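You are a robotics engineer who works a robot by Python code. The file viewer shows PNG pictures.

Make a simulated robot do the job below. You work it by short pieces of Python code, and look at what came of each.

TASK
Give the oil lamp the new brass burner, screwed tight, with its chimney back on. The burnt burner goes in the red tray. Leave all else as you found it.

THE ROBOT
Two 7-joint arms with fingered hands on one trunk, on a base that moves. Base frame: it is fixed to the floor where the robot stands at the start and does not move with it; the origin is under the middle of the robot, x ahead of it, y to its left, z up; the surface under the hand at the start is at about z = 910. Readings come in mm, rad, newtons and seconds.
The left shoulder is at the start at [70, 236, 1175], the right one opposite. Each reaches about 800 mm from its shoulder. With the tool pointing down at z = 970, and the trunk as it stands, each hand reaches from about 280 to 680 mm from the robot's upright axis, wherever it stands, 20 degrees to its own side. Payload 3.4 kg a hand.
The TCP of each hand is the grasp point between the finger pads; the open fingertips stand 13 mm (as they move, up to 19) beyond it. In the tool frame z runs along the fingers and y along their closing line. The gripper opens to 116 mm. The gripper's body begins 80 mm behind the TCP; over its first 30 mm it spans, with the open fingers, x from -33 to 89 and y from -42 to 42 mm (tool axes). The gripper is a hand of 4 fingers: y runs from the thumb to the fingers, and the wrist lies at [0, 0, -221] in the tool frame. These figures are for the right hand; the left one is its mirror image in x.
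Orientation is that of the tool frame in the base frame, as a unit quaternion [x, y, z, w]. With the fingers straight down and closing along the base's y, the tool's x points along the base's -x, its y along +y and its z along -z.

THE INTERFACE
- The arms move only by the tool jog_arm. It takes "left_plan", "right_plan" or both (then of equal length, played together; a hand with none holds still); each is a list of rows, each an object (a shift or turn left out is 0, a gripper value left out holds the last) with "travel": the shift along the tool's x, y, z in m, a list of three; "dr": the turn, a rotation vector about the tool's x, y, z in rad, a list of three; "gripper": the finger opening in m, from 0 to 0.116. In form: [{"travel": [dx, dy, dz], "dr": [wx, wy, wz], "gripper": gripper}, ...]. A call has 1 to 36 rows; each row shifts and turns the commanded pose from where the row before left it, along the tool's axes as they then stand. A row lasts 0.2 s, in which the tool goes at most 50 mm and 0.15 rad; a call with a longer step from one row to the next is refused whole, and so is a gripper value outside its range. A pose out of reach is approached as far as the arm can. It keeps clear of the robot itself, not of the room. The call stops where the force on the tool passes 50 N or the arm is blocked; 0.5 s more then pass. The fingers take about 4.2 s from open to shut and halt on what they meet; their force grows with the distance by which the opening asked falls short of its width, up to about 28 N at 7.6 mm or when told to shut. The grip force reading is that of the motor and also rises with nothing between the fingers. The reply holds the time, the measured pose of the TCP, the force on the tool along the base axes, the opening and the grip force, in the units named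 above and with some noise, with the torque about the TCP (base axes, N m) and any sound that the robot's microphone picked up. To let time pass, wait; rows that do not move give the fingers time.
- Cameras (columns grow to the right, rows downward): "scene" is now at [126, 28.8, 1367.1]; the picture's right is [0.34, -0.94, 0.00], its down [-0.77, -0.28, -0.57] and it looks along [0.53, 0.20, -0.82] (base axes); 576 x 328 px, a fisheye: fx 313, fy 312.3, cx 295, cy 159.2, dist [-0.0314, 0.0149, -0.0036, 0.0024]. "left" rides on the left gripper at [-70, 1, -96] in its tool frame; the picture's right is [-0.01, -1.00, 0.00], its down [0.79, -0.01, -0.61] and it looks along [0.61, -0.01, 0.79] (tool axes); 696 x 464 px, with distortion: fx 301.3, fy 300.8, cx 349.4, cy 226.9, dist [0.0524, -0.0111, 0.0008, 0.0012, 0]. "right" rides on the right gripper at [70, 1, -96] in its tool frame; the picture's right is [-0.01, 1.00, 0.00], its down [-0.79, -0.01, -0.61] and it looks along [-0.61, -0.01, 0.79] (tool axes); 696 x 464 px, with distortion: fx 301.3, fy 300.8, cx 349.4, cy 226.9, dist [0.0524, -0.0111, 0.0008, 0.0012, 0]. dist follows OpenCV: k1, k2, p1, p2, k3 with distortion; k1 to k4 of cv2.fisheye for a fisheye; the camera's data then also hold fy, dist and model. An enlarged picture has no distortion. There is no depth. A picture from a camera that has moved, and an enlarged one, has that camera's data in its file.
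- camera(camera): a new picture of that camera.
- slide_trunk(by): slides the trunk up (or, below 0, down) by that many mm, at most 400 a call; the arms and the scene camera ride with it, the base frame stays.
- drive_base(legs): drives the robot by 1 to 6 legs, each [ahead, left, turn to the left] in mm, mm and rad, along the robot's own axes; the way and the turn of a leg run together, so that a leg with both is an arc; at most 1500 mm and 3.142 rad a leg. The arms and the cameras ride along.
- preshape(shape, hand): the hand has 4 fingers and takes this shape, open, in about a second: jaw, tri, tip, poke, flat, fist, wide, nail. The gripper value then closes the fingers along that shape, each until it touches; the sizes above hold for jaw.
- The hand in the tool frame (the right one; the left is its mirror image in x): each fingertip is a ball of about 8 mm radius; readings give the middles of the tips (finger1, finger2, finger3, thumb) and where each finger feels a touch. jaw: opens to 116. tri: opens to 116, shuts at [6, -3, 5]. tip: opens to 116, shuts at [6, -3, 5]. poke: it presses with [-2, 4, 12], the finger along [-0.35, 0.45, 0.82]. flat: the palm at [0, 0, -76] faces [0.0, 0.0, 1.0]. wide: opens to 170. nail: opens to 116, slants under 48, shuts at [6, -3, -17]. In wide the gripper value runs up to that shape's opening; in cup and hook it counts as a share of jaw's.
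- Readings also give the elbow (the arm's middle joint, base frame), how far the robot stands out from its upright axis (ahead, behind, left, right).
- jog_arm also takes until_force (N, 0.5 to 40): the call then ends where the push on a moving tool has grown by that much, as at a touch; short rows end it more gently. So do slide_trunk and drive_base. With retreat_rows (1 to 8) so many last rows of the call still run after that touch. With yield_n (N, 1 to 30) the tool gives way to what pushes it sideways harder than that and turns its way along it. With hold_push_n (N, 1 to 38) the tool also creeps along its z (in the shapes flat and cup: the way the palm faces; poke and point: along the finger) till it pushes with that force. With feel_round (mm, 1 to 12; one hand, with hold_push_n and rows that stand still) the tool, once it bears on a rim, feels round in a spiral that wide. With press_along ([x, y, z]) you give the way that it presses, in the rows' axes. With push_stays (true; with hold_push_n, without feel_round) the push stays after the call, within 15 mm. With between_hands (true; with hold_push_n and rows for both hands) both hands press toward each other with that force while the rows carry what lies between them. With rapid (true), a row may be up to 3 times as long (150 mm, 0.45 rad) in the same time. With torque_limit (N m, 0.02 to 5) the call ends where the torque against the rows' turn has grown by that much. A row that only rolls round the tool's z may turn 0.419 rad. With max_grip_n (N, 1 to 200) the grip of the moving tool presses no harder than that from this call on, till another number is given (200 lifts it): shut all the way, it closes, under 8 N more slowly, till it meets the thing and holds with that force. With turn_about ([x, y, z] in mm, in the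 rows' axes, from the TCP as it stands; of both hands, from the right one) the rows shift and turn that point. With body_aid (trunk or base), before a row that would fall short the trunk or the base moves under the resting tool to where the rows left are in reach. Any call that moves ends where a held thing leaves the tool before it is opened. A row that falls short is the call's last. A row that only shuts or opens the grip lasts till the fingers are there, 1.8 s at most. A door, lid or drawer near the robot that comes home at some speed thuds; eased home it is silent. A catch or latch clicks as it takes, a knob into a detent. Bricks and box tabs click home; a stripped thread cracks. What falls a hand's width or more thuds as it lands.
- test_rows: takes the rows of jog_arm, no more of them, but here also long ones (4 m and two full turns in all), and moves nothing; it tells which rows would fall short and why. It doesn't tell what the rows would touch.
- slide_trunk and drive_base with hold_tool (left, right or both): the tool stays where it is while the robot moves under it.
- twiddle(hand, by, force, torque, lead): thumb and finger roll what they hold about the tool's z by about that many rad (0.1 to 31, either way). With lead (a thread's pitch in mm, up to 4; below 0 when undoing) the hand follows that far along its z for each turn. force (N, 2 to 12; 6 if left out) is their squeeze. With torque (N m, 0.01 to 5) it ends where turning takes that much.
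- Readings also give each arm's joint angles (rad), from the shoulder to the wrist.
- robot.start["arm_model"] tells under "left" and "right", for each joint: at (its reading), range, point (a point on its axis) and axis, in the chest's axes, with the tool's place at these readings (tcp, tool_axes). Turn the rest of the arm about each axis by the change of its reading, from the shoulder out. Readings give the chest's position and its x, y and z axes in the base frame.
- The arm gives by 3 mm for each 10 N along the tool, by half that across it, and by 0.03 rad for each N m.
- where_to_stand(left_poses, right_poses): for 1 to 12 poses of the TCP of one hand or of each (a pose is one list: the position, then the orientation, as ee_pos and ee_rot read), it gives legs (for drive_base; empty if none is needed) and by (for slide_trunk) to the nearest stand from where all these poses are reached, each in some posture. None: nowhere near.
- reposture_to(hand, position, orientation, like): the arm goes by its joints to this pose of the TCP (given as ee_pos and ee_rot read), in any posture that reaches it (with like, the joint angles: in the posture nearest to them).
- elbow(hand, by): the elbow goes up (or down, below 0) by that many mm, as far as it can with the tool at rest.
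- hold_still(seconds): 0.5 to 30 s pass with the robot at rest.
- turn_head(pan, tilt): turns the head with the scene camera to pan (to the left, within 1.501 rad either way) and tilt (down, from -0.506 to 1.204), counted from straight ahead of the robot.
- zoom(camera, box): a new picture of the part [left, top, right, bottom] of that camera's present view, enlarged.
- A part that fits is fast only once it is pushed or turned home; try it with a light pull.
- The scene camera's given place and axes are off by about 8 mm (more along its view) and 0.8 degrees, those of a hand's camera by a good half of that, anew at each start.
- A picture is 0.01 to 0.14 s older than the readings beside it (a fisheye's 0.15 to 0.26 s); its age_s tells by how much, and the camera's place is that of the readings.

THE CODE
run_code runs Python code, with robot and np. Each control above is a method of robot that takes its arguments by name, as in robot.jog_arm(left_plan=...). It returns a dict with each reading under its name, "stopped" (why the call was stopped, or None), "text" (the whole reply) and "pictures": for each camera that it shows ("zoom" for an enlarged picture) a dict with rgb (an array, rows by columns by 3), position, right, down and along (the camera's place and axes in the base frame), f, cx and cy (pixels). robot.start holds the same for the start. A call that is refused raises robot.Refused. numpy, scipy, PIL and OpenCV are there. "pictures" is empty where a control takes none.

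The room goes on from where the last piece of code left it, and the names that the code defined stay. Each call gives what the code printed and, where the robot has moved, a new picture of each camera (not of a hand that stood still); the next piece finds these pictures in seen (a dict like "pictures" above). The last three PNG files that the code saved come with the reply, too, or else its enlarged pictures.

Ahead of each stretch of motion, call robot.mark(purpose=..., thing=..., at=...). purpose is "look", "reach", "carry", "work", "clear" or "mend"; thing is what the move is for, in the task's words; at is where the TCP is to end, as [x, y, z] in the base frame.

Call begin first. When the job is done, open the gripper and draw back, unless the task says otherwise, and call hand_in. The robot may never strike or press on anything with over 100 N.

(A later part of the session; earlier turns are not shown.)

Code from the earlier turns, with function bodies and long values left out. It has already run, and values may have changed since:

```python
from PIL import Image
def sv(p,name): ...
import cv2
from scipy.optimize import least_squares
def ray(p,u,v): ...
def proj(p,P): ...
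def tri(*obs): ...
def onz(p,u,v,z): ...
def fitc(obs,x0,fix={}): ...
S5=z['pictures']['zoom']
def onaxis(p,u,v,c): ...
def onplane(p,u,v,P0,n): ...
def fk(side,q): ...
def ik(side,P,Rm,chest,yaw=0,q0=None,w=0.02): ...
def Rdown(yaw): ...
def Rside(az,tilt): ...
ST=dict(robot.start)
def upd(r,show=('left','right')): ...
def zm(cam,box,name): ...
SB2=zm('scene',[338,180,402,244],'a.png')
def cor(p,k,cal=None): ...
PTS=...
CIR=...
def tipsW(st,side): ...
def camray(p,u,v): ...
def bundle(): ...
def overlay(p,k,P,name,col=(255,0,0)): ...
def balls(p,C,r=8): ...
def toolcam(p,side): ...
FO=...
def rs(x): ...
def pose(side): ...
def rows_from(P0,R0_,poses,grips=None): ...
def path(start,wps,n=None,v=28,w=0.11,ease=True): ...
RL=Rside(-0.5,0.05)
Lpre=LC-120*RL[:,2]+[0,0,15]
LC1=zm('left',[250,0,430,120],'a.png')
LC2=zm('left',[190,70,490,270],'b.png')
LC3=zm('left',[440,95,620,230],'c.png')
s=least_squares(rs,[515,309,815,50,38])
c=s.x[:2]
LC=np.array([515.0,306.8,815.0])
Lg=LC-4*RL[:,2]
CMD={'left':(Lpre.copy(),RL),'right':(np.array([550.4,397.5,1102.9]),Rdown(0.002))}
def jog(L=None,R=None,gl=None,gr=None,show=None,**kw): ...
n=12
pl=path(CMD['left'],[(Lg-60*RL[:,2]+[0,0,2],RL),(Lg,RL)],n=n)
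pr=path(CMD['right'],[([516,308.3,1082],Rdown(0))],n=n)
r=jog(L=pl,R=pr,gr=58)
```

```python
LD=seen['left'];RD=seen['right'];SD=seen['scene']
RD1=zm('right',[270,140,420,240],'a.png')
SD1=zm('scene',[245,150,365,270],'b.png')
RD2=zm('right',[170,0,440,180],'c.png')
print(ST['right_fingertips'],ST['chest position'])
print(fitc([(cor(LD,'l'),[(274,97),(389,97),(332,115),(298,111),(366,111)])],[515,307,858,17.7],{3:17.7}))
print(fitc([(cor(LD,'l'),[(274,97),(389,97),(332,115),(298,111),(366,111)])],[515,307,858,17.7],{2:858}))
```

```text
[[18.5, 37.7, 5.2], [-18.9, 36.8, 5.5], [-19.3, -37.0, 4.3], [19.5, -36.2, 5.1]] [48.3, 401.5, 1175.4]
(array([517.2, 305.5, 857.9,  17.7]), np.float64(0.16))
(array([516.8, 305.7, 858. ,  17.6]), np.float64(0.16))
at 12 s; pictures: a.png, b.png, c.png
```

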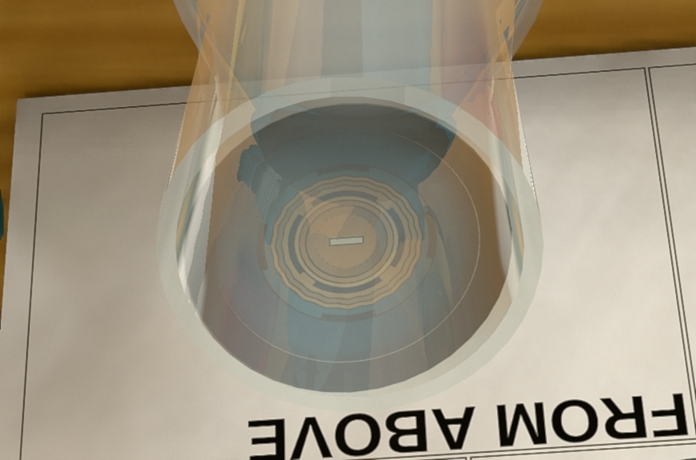

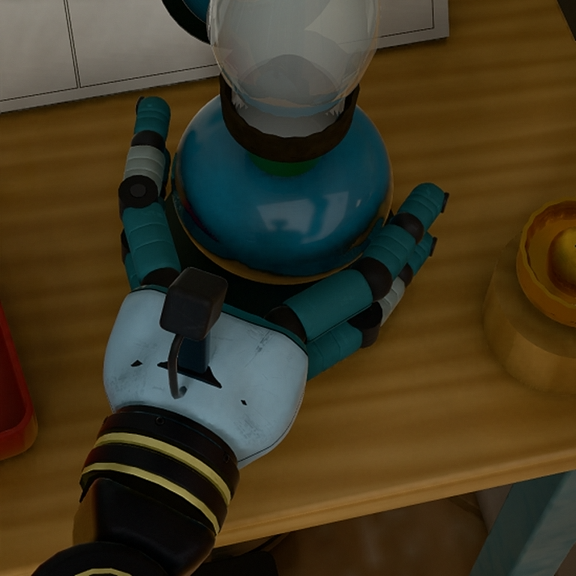

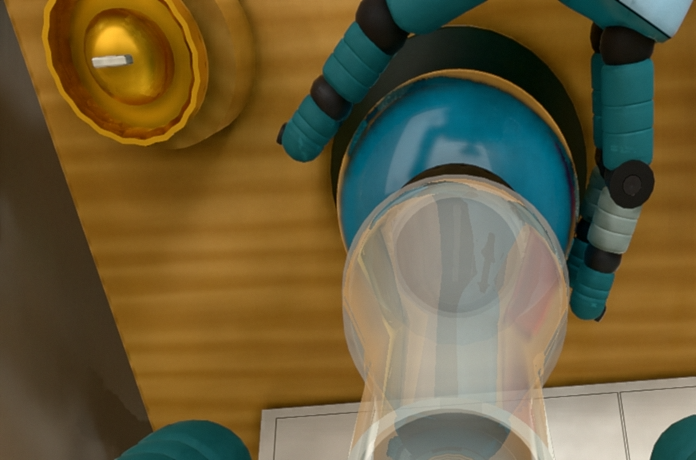

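```python
ct,e=fitc([(cor(RD1,'r'),[(158,240),(543,238),(350,76),(350,409)])],[516,308,1052.5,20.4],{2:1052.5});print(ct,e)
Lg2=Lg+RL@np.array([-1.0,1.2,2.0])
n=8
pl=path(CMD['left'],[(Lg2,RL)],n=2)+[(Lg2,RL)]*(n-2)
CH=np.array([516,308.3,1028.])
assert np.hypot(*(ct[:2]-CH[:2]))<3
pr=path(CMD['right'],[(CH,Rdown(0))],n=n)
robot.mark(purpose='reach',thing='chimney',at=[float(v) for v in CH])
r=jog(L=pl,R=pr,gl=84,gr=[58]*4+[48]*4)
print(r['text'])
```

```text
[ 516.1  306.8 1052.5   20.3] 0.04
t 14.4 stopped: None
  left [513.9, 309.1, 816.2] [0.179, 0.703, -0.17, 0.667] F [-3.0, 1.6, 3.4] T [0.0, 0.0, -0.01] open 89.3 grip 19.1 q [0.216, 0.23, -1.187, 1.506, 1.693, 0.634, 0.246] elb [185.2, 675.2, 913.1]
  right [513.1, 307.4, 1028.5] [-0.001, 1.0, -0.001, 0.0] F [0.6, 0.5, -0.1] T [-0.01, 0.01, -0.03] open 48.3 grip 0.1 q [2.143, 0.476, -2.042, 1.684, -1.08, 1.358, 2.604] elb [336.7, 62.4, 1301.6]
  * left_touch [[-16.5, 48.1, -0.4], [15.4, 46.3, 2.0], [16.2, -46.4, 3.6], [-16.1, -47.0, 4.0]]
  * left joints allow a turn about the tool's z of [3.316, -2.618]
  * right joints allow a turn about the tool's z of [0.698, -5.585]
time_s: 14.4
left_ee_pos: [513.9, 309.1, 816.2]
left_ee_rot: [0.179, 0.703, -0.17, 0.667]
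left_ft_force: [-3.0, 1.6, 3.4]
left_torque: [0.0, 0.0, -0.01]
left_opening: 89.3
left_grip_force: 19.1
left_shape: jaw
left_fingertips: [[-18.7, 50.8, 5.3], [19.5, 49.4, 6.3], [19.3, -51.4, 6.1], [-19.9, -49.8, 4.9]]
left_touch: [[-16.5, 48.1, -0.4], [15.4, 46.3, 2.0], [16.2, -46.4, 3.6], [-16.1, -47.0, 4.0]]
left_joint angles: [0.216, 0.23, -1.187, 1.506, 1.693, 0.634, 0.246]
left_elbow: [185.2, 675.2, 913.1]
right_ee_pos: [513.1, 307.4, 1028.5]
right_ee_rot: [-0.001, 1.0, -0.001, 0.0]
right_ft_force: [0.6, 0.5, -0.1]
right_torque: [-0.01, 0.01, -0.03]
right_opening: 48.3
right_grip_force: 0.1
right_shape: jaw
right_fingertips: [[18.7, 31.4, 2.8], [-19.5, 32.1, 4.6], [-18.9, -31.9, 3.3], [18.7, -32.0, 3.7]]
right_joint angles: [2.143, 0.476, -2.042, 1.684, -1.08, 1.358, 2.604]
right_elbow: [336.7, 62.4, 1301.6]
left joints allow a turn about the tool's z of: [3.316, -2.618]
right joints allow a turn about the tool's z of: [0.698, -5.585]
trunk travel left (down, up): [-682.0, 258.0]
robot x, y, heading: [47.7, 401.7, 0.003]
stands out: [517.0, 263.0, 342.0, 411.0]
chest position: [46.0, 401.8, 1175.9]
chest axes: [[1.0, 0.0013, -0.0017], [-0.0013, 1.0, 0.0001], [0.0017, -0.0001, 1.0]]
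head pan, tilt: [-0.15, 0.92]
at 14 s; pictures: scene, right, left
```

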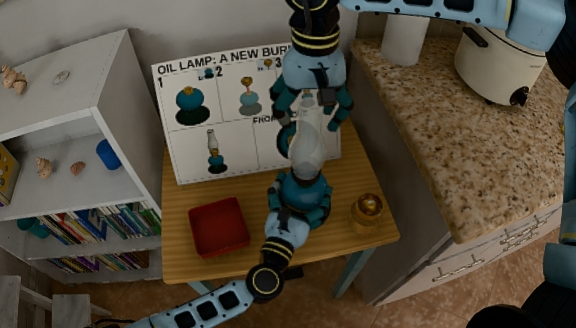

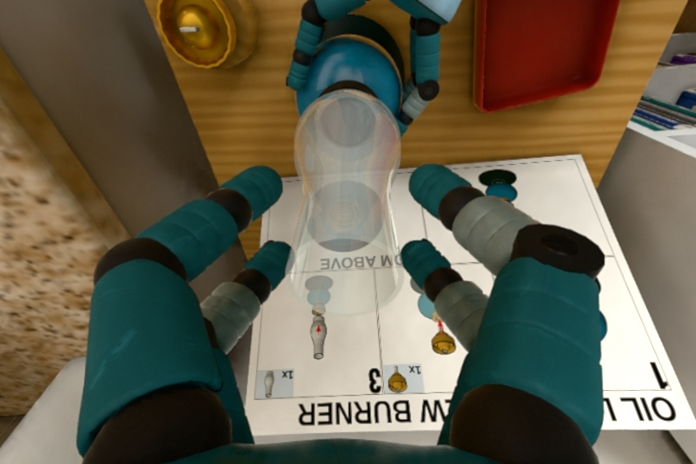

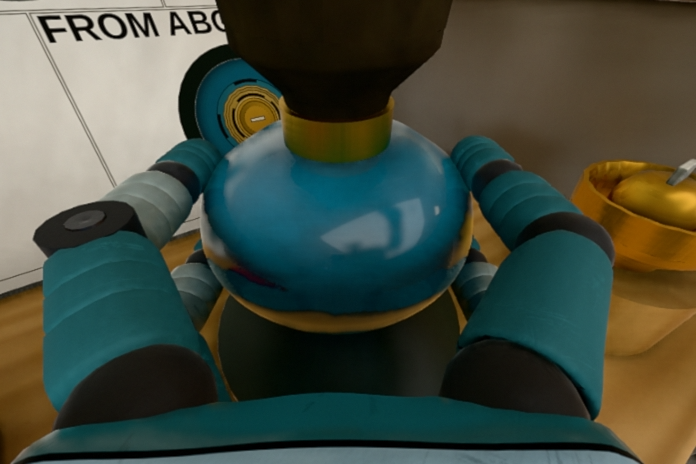

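```python
r=jog(R=[CMD['right']],gr=15,max_grip_n=12)
print(ST['right_fingertips'])
if 22<r['right_opening']<32 and len(r.get('right_touch',[]))>=3:
    robot.mark(purpose='carry',thing='chimney',at=[570,190,894])
    pr=[(CH+[0,0,h],Rdown(0)) for h in (2,5,9,14,21,30,40,48)]
    r=jog(R=pr,show=['left','right'])
```

```text
t 15.9 stopped: None
  right [513.2, 307.4, 1028.3] [-0.001, 1.0, -0.001, 0.0] F [-0.2, -0.7, -0.2] T [-0.04, 0.01, -0.03] open 25.8 grip 10.0 q [2.143, 0.476, -2.042, 1.684, -1.08, 1.356, 2.604] elb [336.2, 63.7, 1302.8]
  * left_mean force [-1.92, 1.51, 3.01]
  * left_touch [[-15.8, 48.3, -0.5], [15.4, 46.1, 2.7], [16.6, -46.3, 3.8], [-15.8, -47.3, 3.5]]
  * right_mean force [0.0, 0.09, 0.14]
  * right_touch [[13.9, 13.8, 2.9], [-14.7, 12.2, 2.6], [-13.5, -13.1, 3.9], [14.3, -12.9, 3.3]]
  * right joints allow a turn about the tool's z of [0.698, -5.585]
[[18.7, 17.4, 2.2], [-18.9, 18.3, 3.3], [-19.3, -17.8, 4.7], [19.3, -18.2, 2.3]]
t 18.3 stopped: None
  left [513.9, 309.1, 816.4] [0.178, 0.703, -0.171, 0.667] F [-2.2, 1.5, 3.5] T [-0.09, 0.11, -0.11] open 90.0 grip 22.4 q [0.218, 0.232, -1.187, 1.508, 1.691, 0.634, 0.251] elb [185.2, 675.2, 913.1]
  right [513.4, 307.6, 1077.3] [-0.001, 1.0, -0.001, 0.0] F [-0.1, 0.0, -1.5] T [-0.01, 0.01, 0.02] open 25.3 grip 12.0 q [2.203, 0.471, -1.986, 1.623, -1.019, 1.464, 2.573] elb [328.7, 65.7, 1318.7]
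  * left_touch [[-16.0, 48.0, -0.1], [16.0, 45.6, 1.6], [16.1, -46.7, 4.3], [-16.2, -47.1, 4.4]]
  * right_touch [[14.7, 12.4, 2.7], [-15.0, 13.3, 2.7], [-15.1, -14.2, 1.9], [15.2, -13.2, 2.3]]
  * right joints allow a turn about the tool's z of [0.698, -5.585]
at 18 s; pictures: scene, right, left
```

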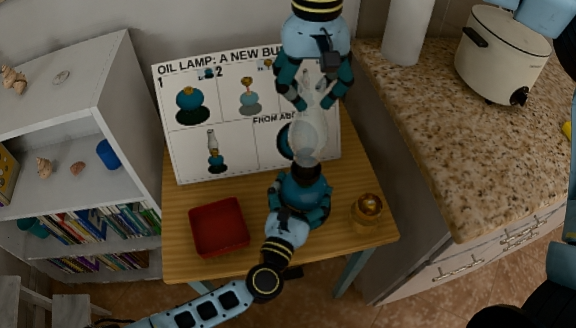

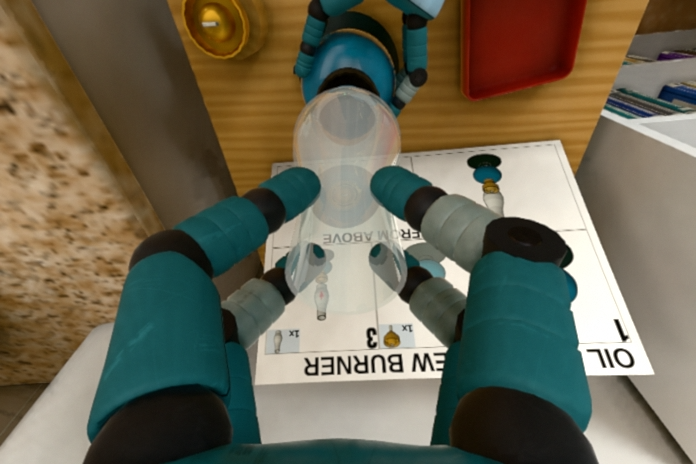

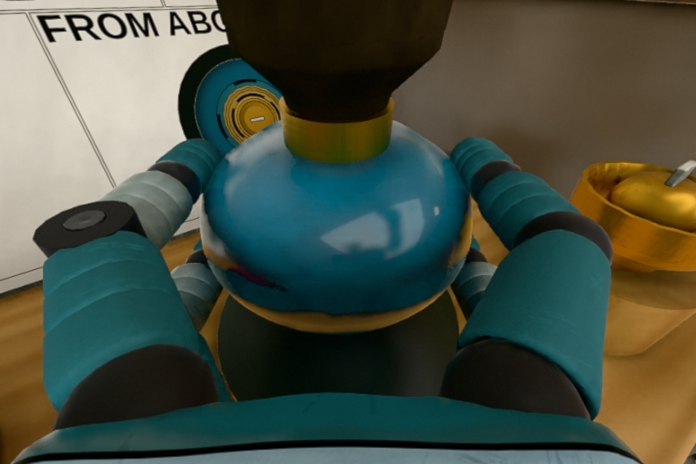

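```python
RE=seen['right'];LE=seen['left']
SE1=zm('scene',[270,125,345,200],'a.png')
RE1=zm('right',[270,60,420,160],'b.png')
RE2=zm('right',[170,0,290,80],'c.png')
print(ST['chest position'],ST['chest axes'],ST['robot x, y, heading'])
def match(pa,pb,u,v,h=14,s=25):
    A=cv2.cvtColor(np.asarray(pa['rgb']).astype(np.uint8),cv2.COLOR_RGB2GRAY);B=cv2.cvtColor(np.asarray(pb['rgb']).astype(np.uint8),cv2.COLOR_RGB2GRAY)
    q,st,er=cv2.calcOpticalFlowPyrLK(A,B,np.float32([[[u,v]]]),None,winSize=(2*h+1,2*h+1),maxLevel=2)
    return q[0,0]
for (u,v,z) in ((211,23,827),(466,97,770),(556,139,745),(272,162,745)):
    q=match(RD,RE,u,v);print(q,onz(cor(RD,'r'),u,v,z),onz(cor(RE,'r'),*q,z))
def fkw(side):
    p,R,_=fk(side,ST[side+'_joint angles']);return (p+np.array([47.9,401.9,1175.4])).round(1)
print(fkw('right'),fkw('left'))
```

```text
[46.0, 401.9, 1175.9] [[1.0, 0.0013, -0.0017], [-0.0013, 1.0, 0.0], [0.0017, 0.0, 1.0]] [47.8, 401.7, 0.003]
[209.09282   23.801136] [458.3 176.4 827. ] [457.3 176.8 827. ]
[466.4217   99.95731] [540.6 454.7 770. ] [541.2 454.5 770. ]
[557.9402  140.93498] [607.1 604.  745. ] [606.4 604.8 745. ]
[297.0307  207.61272] [636.8 186.8 745. ] [716.2 217.3 745. ]
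[ 512.4  305.8 1079. ] [513.7 306.8 818.3]
at 18 s; pictures: a.png, b.png, c.png
```

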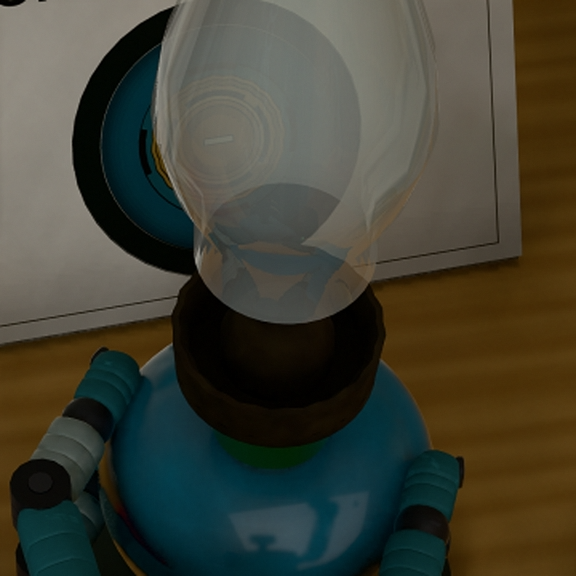

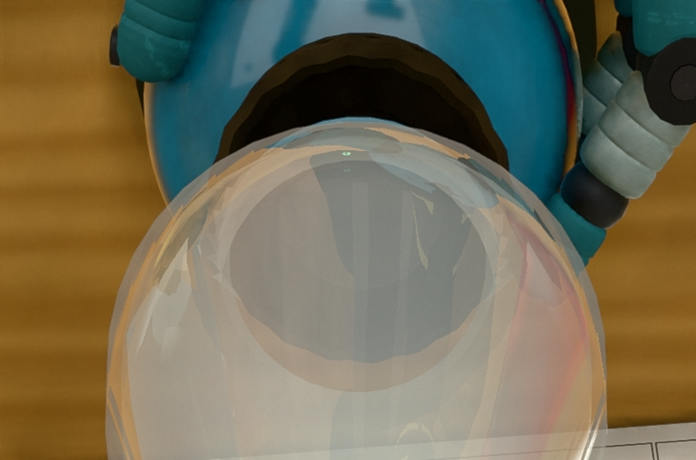

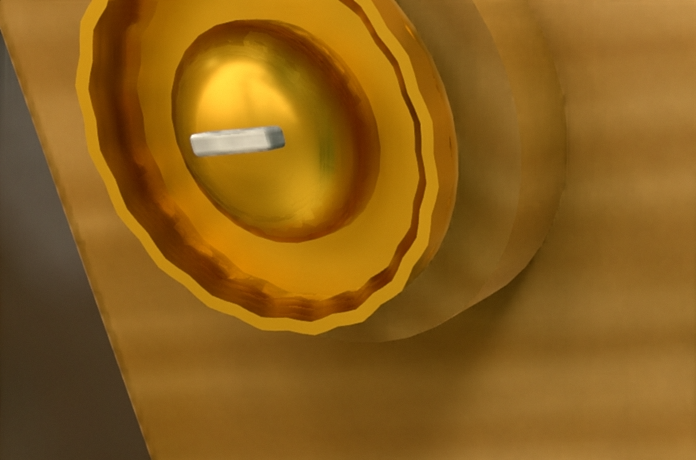

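```python
f,e=fitc([(cor(SE1,'s'),[(193,250),(378,255),(288,324),(286,183)]),(cor(RE1,'r'),[(214,265),(502,265),(358,391)])],[514,307,924,24]);print('chimney foot',f,e)
f2,e=fitc([(cor(SE1,'s'),[(172,320),(385,325),(278,409),(205,380),(350,385)]),(cor(RE1,'r'),[(360,33),(222,130),(502,130),(270,66),(455,66)])],[514,307,892,29]);print('old rim',f2,e)
drop=ST['right_ee_pos'][2]-f[2];print('TCP above foot',drop)
assert 145<drop<162
CMD['right']=(pose('right')[0],CMD['right'][1])
CP=np.array([570,192,742+drop])
pr=path(CMD['right'],[([548,238,1074],Rdown(0)),([569,195,1010],Rdown(0)),(CP+[0,0,12],Rdown(0))])
print(len(pr),robot.test_rows(right_plan=rows_from(*CMD['right'],pr))['text'])
r=jog(R=pr)
P=CMD['right'][0]
r=jog(R=[(P-[0,0,h],Rdown(0)) for h in np.arange(2,25,2)],until_force=2.5)
```

```text
chimney foot [511.7 307.7 929.7  23.9] 0.9
old rim [511.2 308.4 900.9  29. ] 0.76
TCP above foot 147.5999999999999
12 every row is in reach
right fingertips at the last pose, as now bent (base frame): [[552.0, 209.0, 898.0], [590.0, 209.0, 898.0], [590.0, 175.0, 898.0], [552.0, 175.0, 898.0]]
t 21.3 stopped: None
  right [568.9, 193.0, 901.2] [-0.001, 1.0, -0.001, 0.0] F [0.3, 0.5, -0.9] T [0.01, 0.02, -0.01] open 25.3 grip 11.6 q [1.908, 0.635, -2.213, 1.529, -1.258, 1.164, 2.313] elb [342.2, 22.5, 1236.8]
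  * left_touch [[-16.5, 48.0, -0.2], [16.0, 46.2, 2.0], [16.1, -46.4, 3.6], [-15.0, -48.0, 4.5]]
  * right_touch [[14.0, 13.0, 3.2], [-15.2, 13.0, 2.5], [-14.6, -14.3, 3.6], [14.7, -12.8, 2.5]]
  * right joints allow a turn about the tool's z of [0.698, -5.236]
t 23.5 stopped: stopped in row 9 (right hand): the force on the tool changed by as much as was asked; the commanded pose now lies on the row's line, as far along as the tool got
  right [569.9, 192.1, 888.8] [-0.001, 1.0, -0.001, -0.001] F [0.0, 0.9, 0.1] T [0.03, 0.01, 0.0] open 25.3 grip 11.6 q [1.883, 0.63, -2.217, 1.517, -1.269, 1.145, 2.309] elb [341.0, 24.3, 1231.1]
  * left_touch [[-16.4, 47.8, 0.4], [16.0, 46.3, 1.9], [16.0, -46.0, 3.3], [-15.9, -48.0, 3.6]]
  * right_touch [[13.8, 13.7, 2.9], [-14.6, 12.9, 3.0], [-15.3, -13.9, 3.1], [14.7, -12.9, 2.8]]
  * right joints allow a turn about the tool's z of [0.698, -5.236]
  * stopped in row 9 (right hand) the force on the tool changed by as much as was asked; the commanded pose now lies on the row's line, as far along as the tool got
at 24 s; pictures: scene, right, left
```

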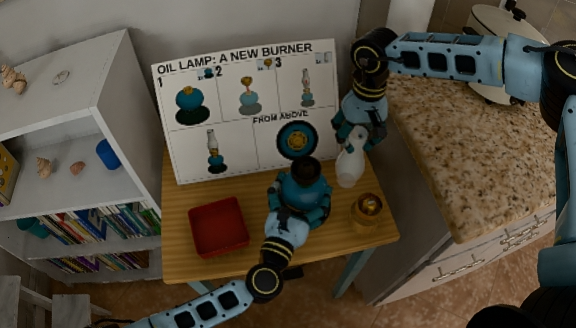

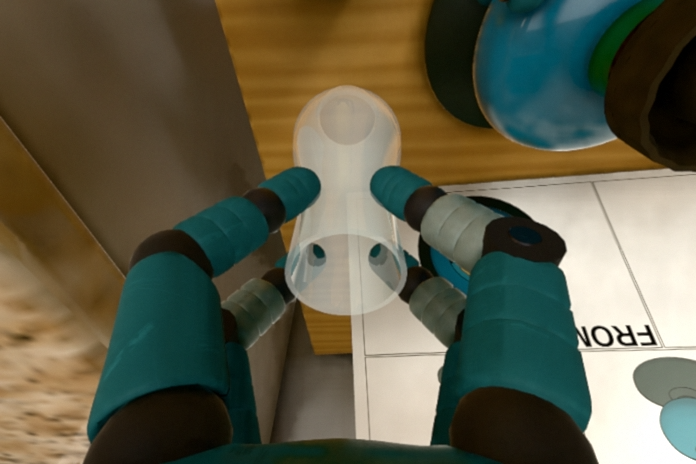

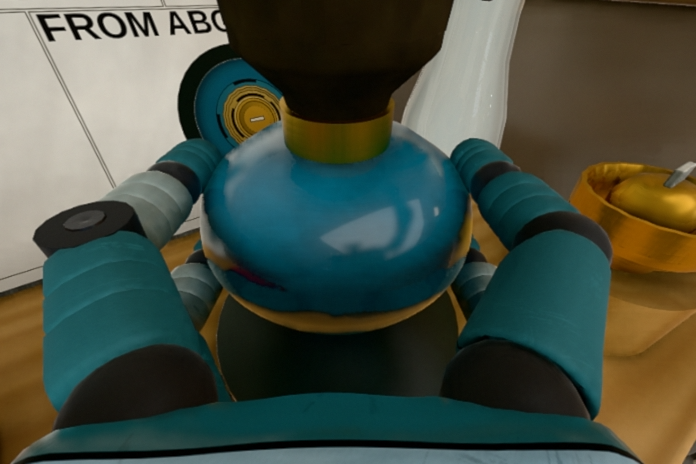

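```python
RF=seen['right'];CPset=pose('right')[0].copy();CHgrip=np.array([513.2,307.4,1028.3])
RF1=zm('right',[480,0,696,180],'a.png')
RF2=zm('right',[260,75,430,325],'b.png')
robot.mark(purpose='clear',thing='chimney',at=[570,192,940])
r=jog(R=[CMD['right']],gr=50)
if r['right_opening']>44:
    robot.mark(purpose='reach',thing='burnt burner',at=[514,307,889])
    pr=path(CMD['right'],[(CPset+[0,0,42],Rdown(0)),(CPset+[-12,25,54],Rdown(-0.05)),([521,292,940],Rdown(-0.2)),([514,307.3,925],Rdown(-0.25))],n=12)
    r=jog(R=pr,gr=74)
```

```text
t 25.2 stopped: None
  right [569.8, 192.6, 888.4] [-0.001, 1.0, -0.001, 0.0] F [-0.2, -0.4, -0.4] T [0.01, 0.0, -0.01] open 50.0 grip 0.0 q [1.881, 0.628, -2.217, 1.517, -1.271, 1.143, 2.311] elb [341.0, 24.3, 1231.1]
  * left_mean force [0.49, 1.26, 2.72]
  * left_touch [[-15.3, 48.4, -0.3], [15.8, 46.0, 2.0], [15.3, -45.0, 4.8], [-15.1, -48.2, 4.1]]
  * right_mean force [0.09, 0.09, 0.43]
  * right joints allow a turn about the tool's z of [0.698, -5.236]
t 28.2 stopped: None
  right [514.9, 307.3, 924.7] [0.126, 0.992, -0.002, -0.002] F [-0.2, -0.2, 0.1] T [-0.04, 0.03, 0.05] open 73.2 grip 0.0 q [1.988, 0.431, -2.164, 1.705, -1.218, 1.143, 2.909] elb [357.8, 71.2, 1267.0]
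  * left_touch [[-15.6, 48.3, -0.1], [15.6, 46.3, 2.4], [15.7, -45.7, 4.3], [-16.2, -48.2, 3.7]]
  * right joints allow a turn about the tool's z of [0.349, -5.934]
at 28 s; pictures: scene, right, a.png, b.png
```

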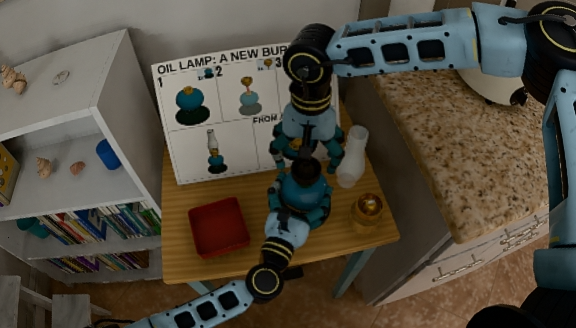

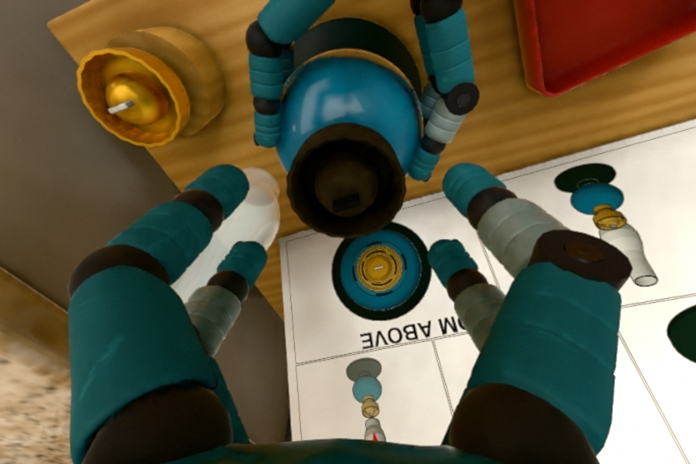

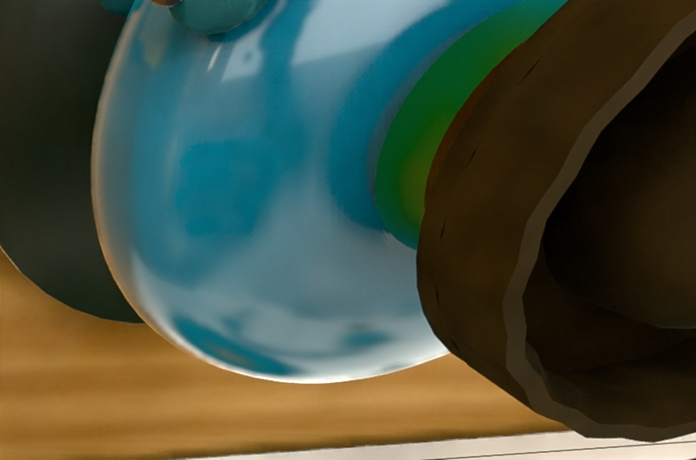

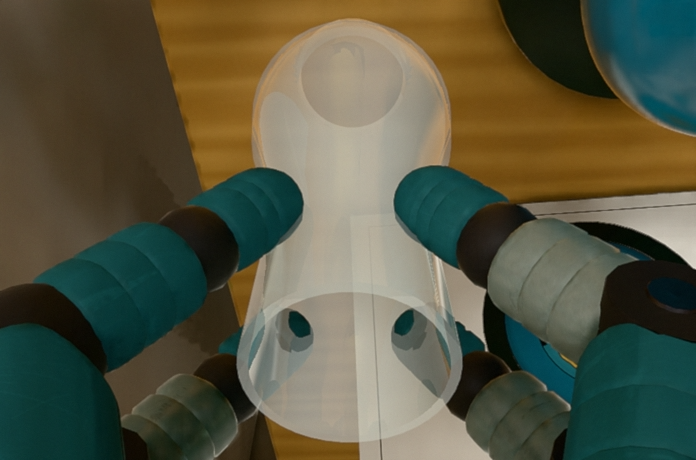

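```python
RG=seen['right'];STG=dict(ST)
def svg(p,name,g=0.55):
    Image.fromarray((255*(np.asarray(p['rgb'])/255.)**g).astype(np.uint8)).save(name)
RG1=zm('right',[250,110,445,250],'a.png');svg(RG1,'a.png')
RG2=zm('right',[50,20,245,160],'b.png')
SG1=zm('scene',[260,105,385,230],'c.png');svg(SG1,'c.png',0.7)
print(ST['right_fingertips'])
```

```text
[[19.0, 44.8, 4.7], [-18.1, 43.9, 5.1], [-19.3, -45.0, 4.9], [19.8, -44.8, 5.5]]
at 28 s; pictures: a.png, b.png, c.png
```

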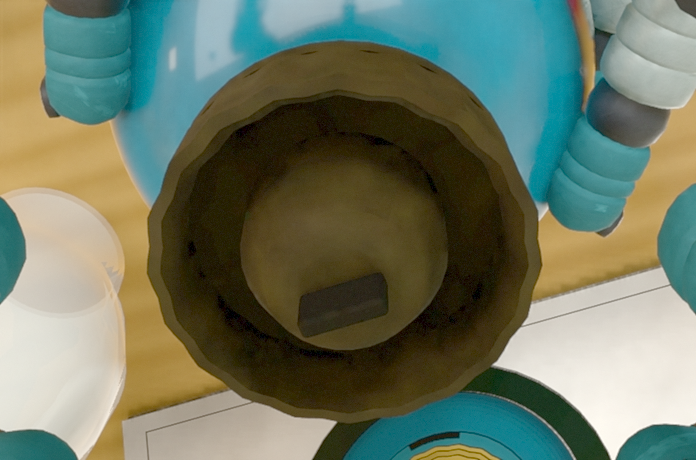

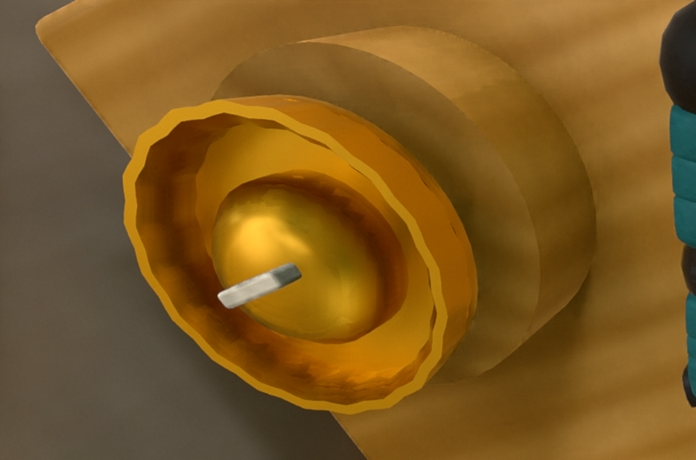

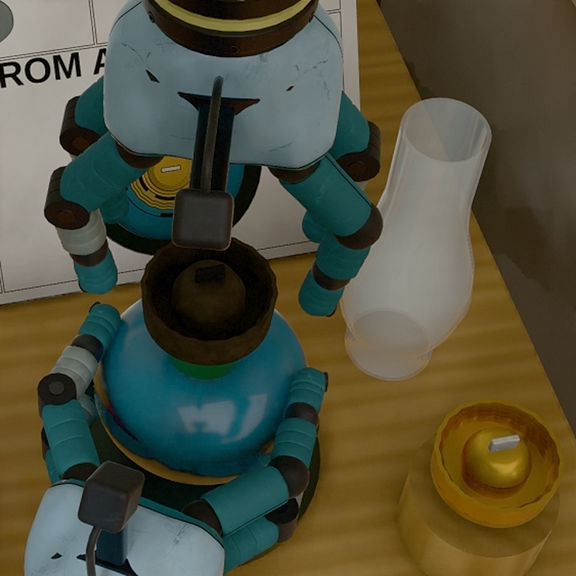

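```python
CIR['old2']=([514,307,892,29.4],[(RG1,'r',[(148,250),(541,255),(345,89),(345,419),(205,139),(487,139),(205,370),(486,370)]),(RF1,'r',[(504,303),(545,190),(620,72),(690,2),(530,405),(620,439)]),(SG1,'s',[(141,288),(277,288),(209,342),(160,324),(258,324)]),(RE1,'r',[(222,142),(502,142),(360,48)])])
CIR['newrim'][1]+=[(RG2,'r',[(123,200),(220,99),(447,320),(350,414),(380,174),(185,333),(145,132),(424,385),(300,119)]),(RE2,'r',[(78,70),(434,170),(305,335),(150,265),(400,285),(400,45)]),(SG1,'s',[(435,445),(564,462),(500,401),(505,507)])]
PTS['wick']+=[(RG2,'r',258,289),(RE2,'r',231,145)];PTS['tNR'].append((RG2,'r',34,24));PTS['cBR'].append((RG1,'r',122,421));PTS['iBR'].append((RG1,'r',146,432))
bundle()
print(fitc([(cor(RG1,'r'),CIR['old2'][1][0][2])],[514,307,892,29.4],{3:29.4}))
print('chimney on table',fitc([(cor(SG1,'s'),[(345,345),(431,348),(390,380),(388,311)]),(cor(RG1,'r'),[(123,265),(45,188),(65,315)])],[570,192,742,24]))
```

```text
Traceback (most recent call last):
  File "code25", line 3, in <module>
    CIR['newrim'][1]+=[(RG2,'r',[(123,200),(220,99),(447,320),(350,414),(380,174),(185,333),(145,132),(424,385),(300,119)]),(RE2,'r',[(78,70),(434,170),(305,335),(150,265),(400,285),(400,45)]),(SG1,'s',[(435,445),(564,462),(500,401),(505,507)])]
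    ~~~~~~~~~~~~~^^^
TypeError: 'tuple' object does not support item assignment
at 28 s; pictures: none, as the robot has not moved
```

```python
print(len(CIR['newrim'][1]))
PTS['wick']+=[(RG2,'r',258,289),(RE2,'r',231,145)];PTS['tNR'].append((RG2,'r',34,24));PTS['cBR'].append((RG1,'r',122,421));PTS['iBR'].append((RG1,'r',146,432))
bundle()
print(fitc([(cor(RG1,'r'),CIR['old2'][1][0][2])],[514,307,892,29.4],{3:29.4}))
print('chimney on table',fitc([(cor(SG1,'s'),[(345,345),(431,348),(390,380),(388,311)]),(cor(RG1,'r'),[(123,265),(45,188),(65,315)])],[570,192,742,24]))
```

```text
8
rms 0.5806893344258393 max 2.615928932663886
{'s': array([ 4.0033, -2.6686, -1.8356, -0.001 ,  0.008 , -0.0115]), 'r': array([ 1.1244, -3.9057, -2.5949,  0.0112, -0.0022,  0.0007]), 'l': array([ 4.5009,  2.1459, -0.3184, -0.0058,  0.0062,  0.0099])}
cBR [637.3 189.5 744.2] [1.1 0.9 1.5]
iBR [640.8 197.7 748.6] [1.2 1.  1.6]
cBL [606.4 607.3 747.1] [2.5 2.3 4.3]
iBL [610.3 598.1 753.1] [1.8 1.9 3.8]
pw [660.6 300.6 800.9] [1.4 1.  1.6]
wick [458.9 177.8 827.3] [0.7 0.8 1. ]
tNL [365.3 640.2 733.2] [1.4 2.1 2.9]
cTR [ 783.   199.5 1007.1] [5.3 1.6 3.4]
iBM [624.9 398.2 752.4] [1.4 1.  1.5]
tNR [401.9 101.9 739. ] [1.  1.4 1.5]
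chimtop [ 516.7  308.4 1052.2   20.4] [0.8 0.8 1.2 0.4]
foot [514.6 307.3 749.2  63. ] [0.9 0.8 1.2 0.4]
newrim [459.  177.8 813.6  29.6] [0.6 0.7 0.8 0.2]
oldrim [516.7 308.  888.9  28.9] [1.  1.  1.  0.6]
standtop [459.5 178.5 778.6  36.3] [1.1 0.9 2.9 0.9]
standbot [458.6 178.  744.   37.1] [1.4 1.1 5.5 1.7]
newlow [459.2 178.1 796.8  29. ] [1.5 1.2 7.3 2.8]
old2 [516.8 307.  889.5  29.5] [0.6 0.6 0.9 0.3]
(array([517.3, 307. , 889. ,  29.4]), np.float64(0.43))
chimney on table (array([570.1, 191.8, 738.8,  23.3]), np.float64(0.37))
at 28 s; pictures: none, as the robot has not moved
```

```python
CMD['right']=(pose('right')[0],CMD['right'][1])
BG=np.array([516.3,307.0,884.5]);YAW=-0.25
pr=path(CMD['right'],[(BG,Rdown(YAW))],n=5)
r=jog(R=pr+[pr[-1]],L=[CMD['left']]*6,gr=[74,74,70,66,66,40],gl=78,max_grip_n=200)
print(ST['right_fingertips'])
```

```text
t 30.9 stopped: None
  left [513.9, 309.0, 816.6] [0.179, 0.703, -0.173, 0.666] F [0.2, 0.7, 2.5] T [-0.06, 0.0, -0.01] open 89.7 grip 27.7 q [0.216, 0.234, -1.187, 1.511, 1.693, 0.634, 0.251] elb [182.7, 673.1, 912.2]
  right [516.6, 308.3, 885.1] [0.126, 0.992, -0.002, -0.002] F [-0.7, 0.0, 0.0] T [0.03, 0.02, 0.01] open 42.0 grip 8.4 q [1.909, 0.405, -2.203, 1.677, -1.276, 1.07, 2.922] elb [367.2, 78.2, 1248.7]
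  * left_touch [[-15.8, 48.8, -0.4], [16.3, 45.8, 1.8], [16.5, -46.7, 4.3], [-16.1, -46.8, 4.6]]
  * right_touch [[16.0, 23.0, 4.9], [-16.0, 22.8, 4.8], [-16.5, -22.9, 5.6], [15.5, -23.3, 4.6]]
  * left joints allow a turn about the tool's z of [3.316, -2.618]
  * right joints allow a turn about the tool's z of [0.175, -5.934]
[[18.2, 28.1, 4.0], [-18.8, 28.8, 3.9], [-18.4, -28.8, 4.8], [18.8, -27.9, 3.8]]
at 31 s; pictures: scene, right
```

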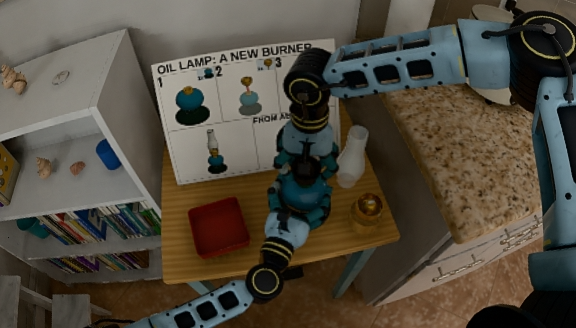

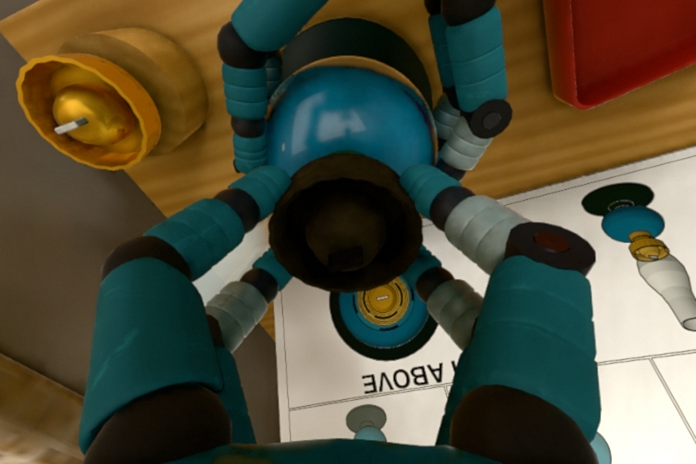

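```python
RH=seen['right'];RH1=robot.zoom(camera='right',box=[240,140,450,300])['pictures']['zoom'];svg(RH1,'a.png')
LH=robot.camera(camera='left')['pictures']['left'];LH1=robot.zoom(camera='left',box=[215,0,465,170])['pictures']['zoom']
robot.mark(purpose='work',thing='burnt burner',at=[float(v) for v in BG+[0,0,6]])
pr=[(BG,Rdown(YAW))]+[(BG+[0,0,a*0.45],Rdown(YAW+a)) for a in (0.06,0.14,0.24,0.36,0.5,0.65)]
r=jog(R=pr,gr=30,torque_limit=1.5,show=['left','right'])
RI1=robot.zoom(camera='right',box=[240,140,450,300])['pictures']['zoom'];svg(RI1,'b.png')
LI1=robot.zoom(camera='left',box=[215,0,465,170])['pictures']['zoom'];svg(LI1,'c.png',0.7)
```

```text
t 32.9 stopped: None
  left [513.9, 309.0, 816.6] [0.179, 0.703, -0.173, 0.666] F [0.0, 0.3, 1.9] T [-0.01, 0.03, -0.05] open 89.7 grip 27.6 q [0.216, 0.232, -1.187, 1.511, 1.693, 0.634, 0.25] elb [182.7, 673.1, 912.2]
  right [516.5, 308.5, 885.2] [-0.198, 0.98, 0.002, 0.001] F [-0.5, 0.4, -0.5] T [0.01, 0.0, -0.03] open 40.8 grip 28.0 q [1.868, 0.436, -2.145, 1.682, -1.326, 1.108, 2.285] elb [364.5, 73.7, 1232.9]
  * left_touch [[-16.1, 47.6, -0.1], [15.5, 46.3, 2.3], [17.0, -46.0, 3.3], [-16.0, -46.7, 4.1]]
  * right_touch [[15.7, 22.9, 5.3], [-16.0, 21.8, 4.7], [-15.8, -23.2, 5.2], [16.9, -23.0, 4.1]]
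  * right joints allow a turn about the tool's z of [0.698, -5.236]
at 33 s; pictures: scene, right, a.png, b.png, c.png
```

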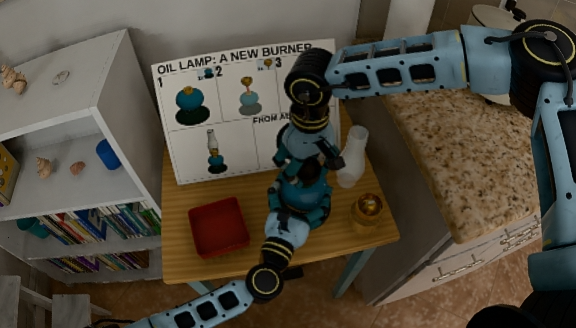

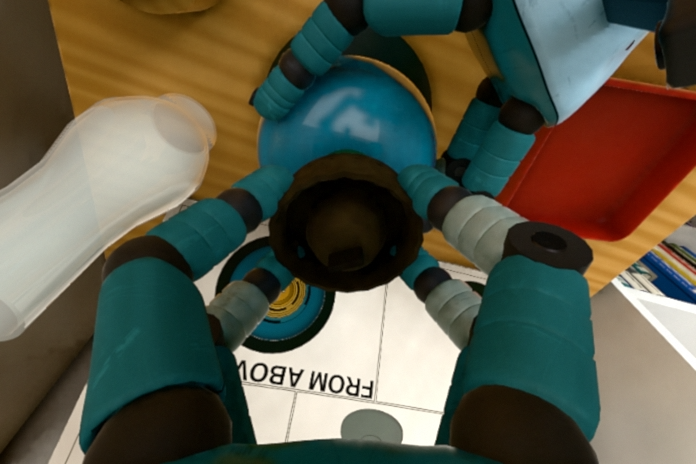

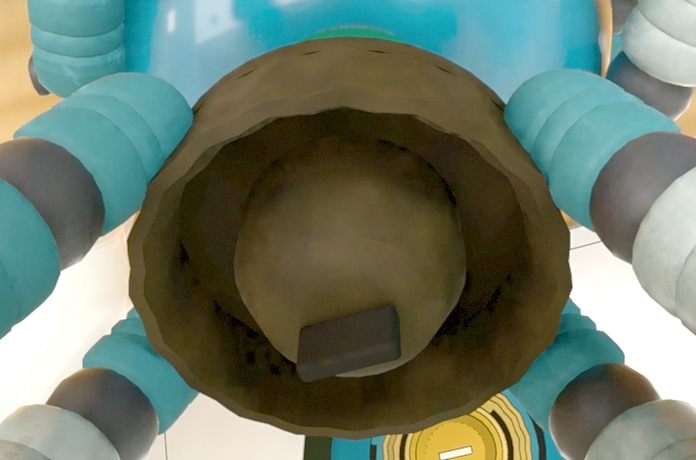

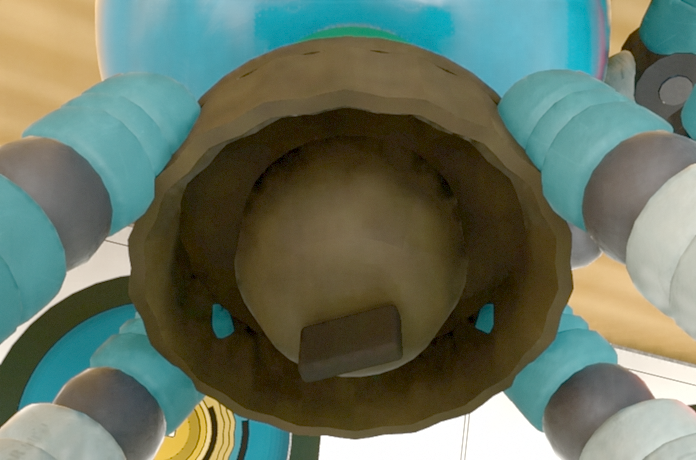

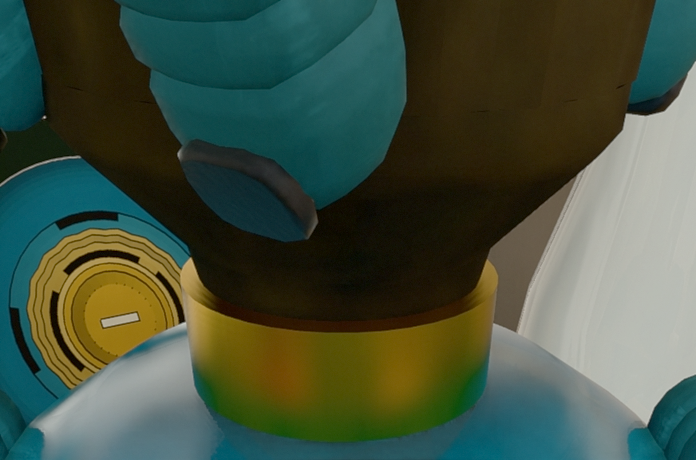

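```python
YAW=0.40
def turn(da,lead,step=0.3,**kw):
    global YAW
    n=max(1,int(np.ceil(abs(da)/step)));P=CMD['right'][0]
    pr=[(P+[0,0,a*lead/2/np.pi],Rdown(YAW+a)) for a in np.arange(1,n+1)*da/n]
    r=jog(R=pr,show=['left','right'],**kw)
    if r['stopped'] is None: YAW+=da
    return r
r=turn(2.6,3.0,torque_limit=0.6)
LJ1=robot.zoom(camera='left',box=[215,0,465,170])['pictures']['zoom'];svg(LJ1,'a.png',0.7)
fz=r['right_ft_force'][2]
if r['stopped'] is None and abs(fz)<8:
    lead=float(np.clip(3.0+(fz+2.0)*0.35*2*np.pi/2.45,1,5));print('lead',lead)
    r=turn(2.45,lead,torque_limit=0.6)
    LK1=robot.zoom(camera='left',box=[215,0,465,170])['pictures']['zoom'];svg(LK1,'b.png',0.7)
```

```text
t 35.4 stopped: None
  left [513.8, 308.9, 816.6] [0.177, 0.703, -0.171, 0.667] F [0.8, 1.1, 3.2] T [-0.08, 0.0, -0.02] open 89.7 grip 28.1 q [0.216, 0.232, -1.187, 1.511, 1.693, 0.634, 0.251] elb [186.7, 678.4, 912.4]
  right [515.7, 307.4, 886.2] [0.998, -0.07, 0.0, 0.001] F [-4.3, -0.7, -1.3] T [-0.01, 0.09, -0.03] open 40.8 grip 28.1 q [1.766, 0.485, -2.014, 1.681, -1.431, 1.21, -0.298] elb [366.6, 63.0, 1213.3]
  * left_touch [[-15.8, 48.0, -0.2], [15.4, 45.7, 2.4], [16.4, -46.3, 3.9], [-15.8, -47.1, 3.8]]
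  * right_touch [[16.0, 22.9, 5.3], [-15.9, 21.9, 3.7], [-16.5, -22.7, 5.1], [17.2, -22.7, 3.9]]
  * right joints allow a turn about the tool's z of [3.316, -2.618]
lead 3.6283185307179586
t 37.8 stopped: None
  left [513.9, 308.9, 816.6] [0.177, 0.703, -0.172, 0.667] F [0.4, 1.3, 3.4] T [-0.04, 0.01, -0.02] open 89.7 grip 28.0 q [0.215, 0.236, -1.185, 1.518, 1.696, 0.634, 0.244] elb [184.6, 674.1, 909.4]
  right [516.8, 307.3, 887.3] [0.407, 0.913, 0.0, 0.001] F [-0.4, -1.2, -6.1] T [-0.01, -0.06, -0.03] open 40.7 grip 27.7 q [1.707, 0.511, -1.934, 1.686, -1.487, 1.265, -2.731] elb [367.3, 58.6, 1197.2]
  * left_touch [[-16.6, 46.9, -0.1], [16.6, 45.8, 1.9], [16.4, -46.3, 3.9], [-15.3, -46.7, 3.8]]
  * right_touch [[16.7, 23.1, 5.0], [-15.8, 22.1, 4.7], [-16.7, -22.8, 4.6], [17.2, -22.8, 4.3]]
  * right joints allow a turn about the tool's z of [5.76, -0.175]
at 38 s; pictures: scene, right, a.png, b.png
```

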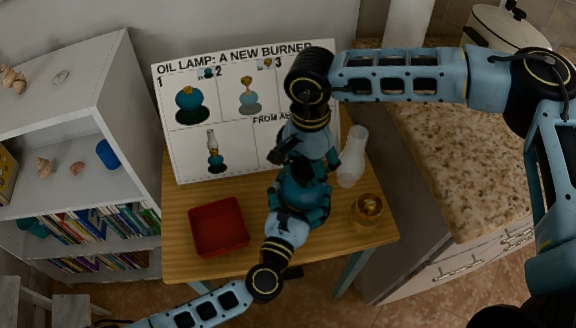

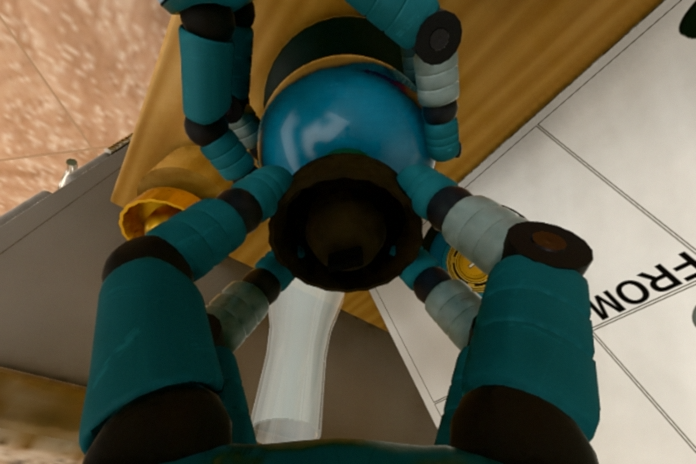

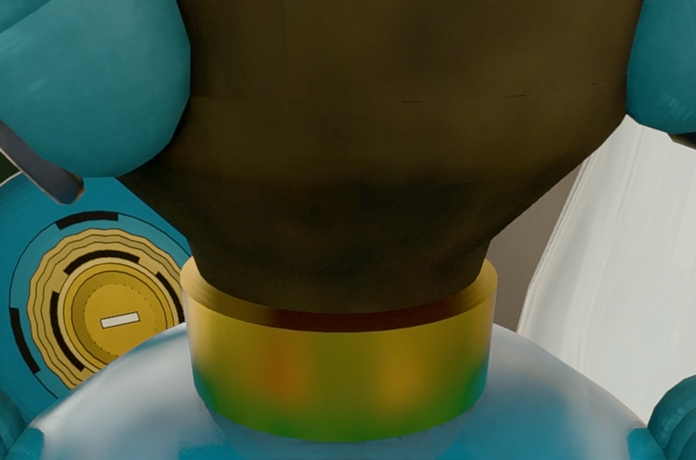

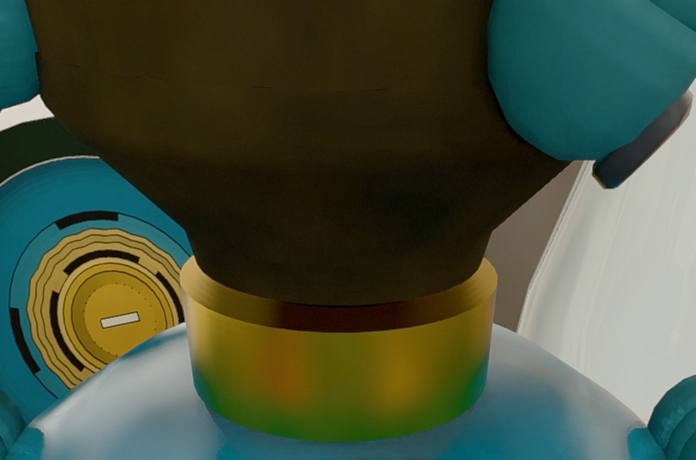

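```python
def regrip(yaw_to,z,op=60,cl=30):
    global YAW
    P=CMD['right'][0];Pn=np.array([P[0],P[1],z]);n=int(np.ceil(abs(yaw_to-YAW)/0.41))
    pr=[(P,Rdown(YAW))]+[(P+(Pn-P)*i/n,Rdown(YAW+(yaw_to-YAW)*i/n)) for i in range(1,n+1)]
    pr.append(pr[-1])
    r=jog(R=pr,gr=[op]*(n+1)+[cl]);YAW=yaw_to
    return r
TOT=5.7
r=regrip(-0.25,886.3)
if r['stopped'] is None and len(r.get('right_touch',[]))==4:
    for i in range(3):
        r=turn(1.9,2.0+(3.5 if i==0 else 0),step=0.32,torque_limit=0.6);TOT+=1.9
        p=robot.zoom(camera='left',box=[215,0,465,170])['pictures']['zoom'];svg(p,'abc'[i]+'.png',0.7)
        if r['stopped'] or r['right_ft_force'][2]>-2.2: break
print(TOT,YAW)
```

```text
t 44.3 stopped: None
  right [516.7, 307.4, 886.9] [0.125, 0.992, 0.001, 0.001] F [-1.1, -0.6, 0.0] T [0.01, -0.04, 0.04] open 40.6 grip 28.3 q [1.894, 0.424, -2.171, 1.686, -1.304, 1.091, 2.93] elb [365.4, 77.2, 1240.5]
  * left_touch [[-15.6, 48.2, 0.3], [15.3, 46.2, 2.0], [16.6, -45.4, 4.5], [-15.4, -46.6, 4.4]]
  * right_touch [[15.5, 23.1, 3.8], [-16.1, 23.7, 4.0], [-15.3, -22.7, 3.5], [17.4, -22.7, 3.6]]
  * right joints allow a turn about the tool's z of [0.175, -5.934]
t 46.2 stopped: None
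  left [513.9, 308.9, 816.6] [0.177, 0.703, -0.172, 0.667] F [0.5, 0.1, 3.0] T [-0.02, 0.01, -0.03] open 89.2 grip 28.3 q [0.215, 0.232, -1.187, 1.511, 1.691, 0.635, 0.251] elb [183.9, 675.4, 912.0]
  right [515.9, 307.6, 888.8] [0.734, -0.679, -0.003, 0.0] F [-0.4, 1.6, -2.3] T [0.01, 0.02, -0.06] open 40.5 grip 28.4 q [1.794, 0.476, -2.044, 1.681, -1.398, 1.185, 1.045] elb [366.9, 64.7, 1217.3]
  * left_touch [[-16.0, 47.5, 0.3], [16.5, 45.8, 2.2], [17.6, -45.8, 3.5], [-15.8, -47.1, 3.8]]
  * right_touch [[16.1, 22.4, 4.4], [-16.4, 23.0, 4.3], [-15.6, -21.6, 4.6], [16.8, -23.1, 3.7]]
  * right joints allow a turn about the tool's z of [2.094, -4.014]
t 48.0 stopped: None
  left [513.9, 308.9, 816.7] [0.178, 0.703, -0.173, 0.667] F [1.0, 0.8, 3.5] T [-0.07, 0.0, -0.03] open 89.2 grip 27.8 q [0.215, 0.234, -1.183, 1.517, 1.698, 0.632, 0.244] elb [181.1, 677.2, 912.0]
  right [516.0, 306.6, 888.2] [0.979, 0.201, -0.002, 0.001] F [-4.2, -1.0, -1.2] T [-0.08, -0.02, -0.03] open 40.5 grip 27.2 q [1.745, 0.496, -1.976, 1.681, -1.449, 1.241, -0.841] elb [364.8, 57.8, 1209.1]
  * left_touch [[-16.3, 48.1, 0.0], [16.0, 45.9, 1.5], [17.2, -46.1, 3.8], [-16.0, -47.1, 4.2]]
  * right_touch [[15.6, 23.3, 4.3], [-16.7, 22.9, 3.9], [-15.8, -22.7, 3.1], [17.2, -22.6, 4.2]]
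  * right joints allow a turn about the tool's z of [3.84, -2.094]
9.5 3.55
at 48 s; pictures: scene, right, a.png, b.png
```

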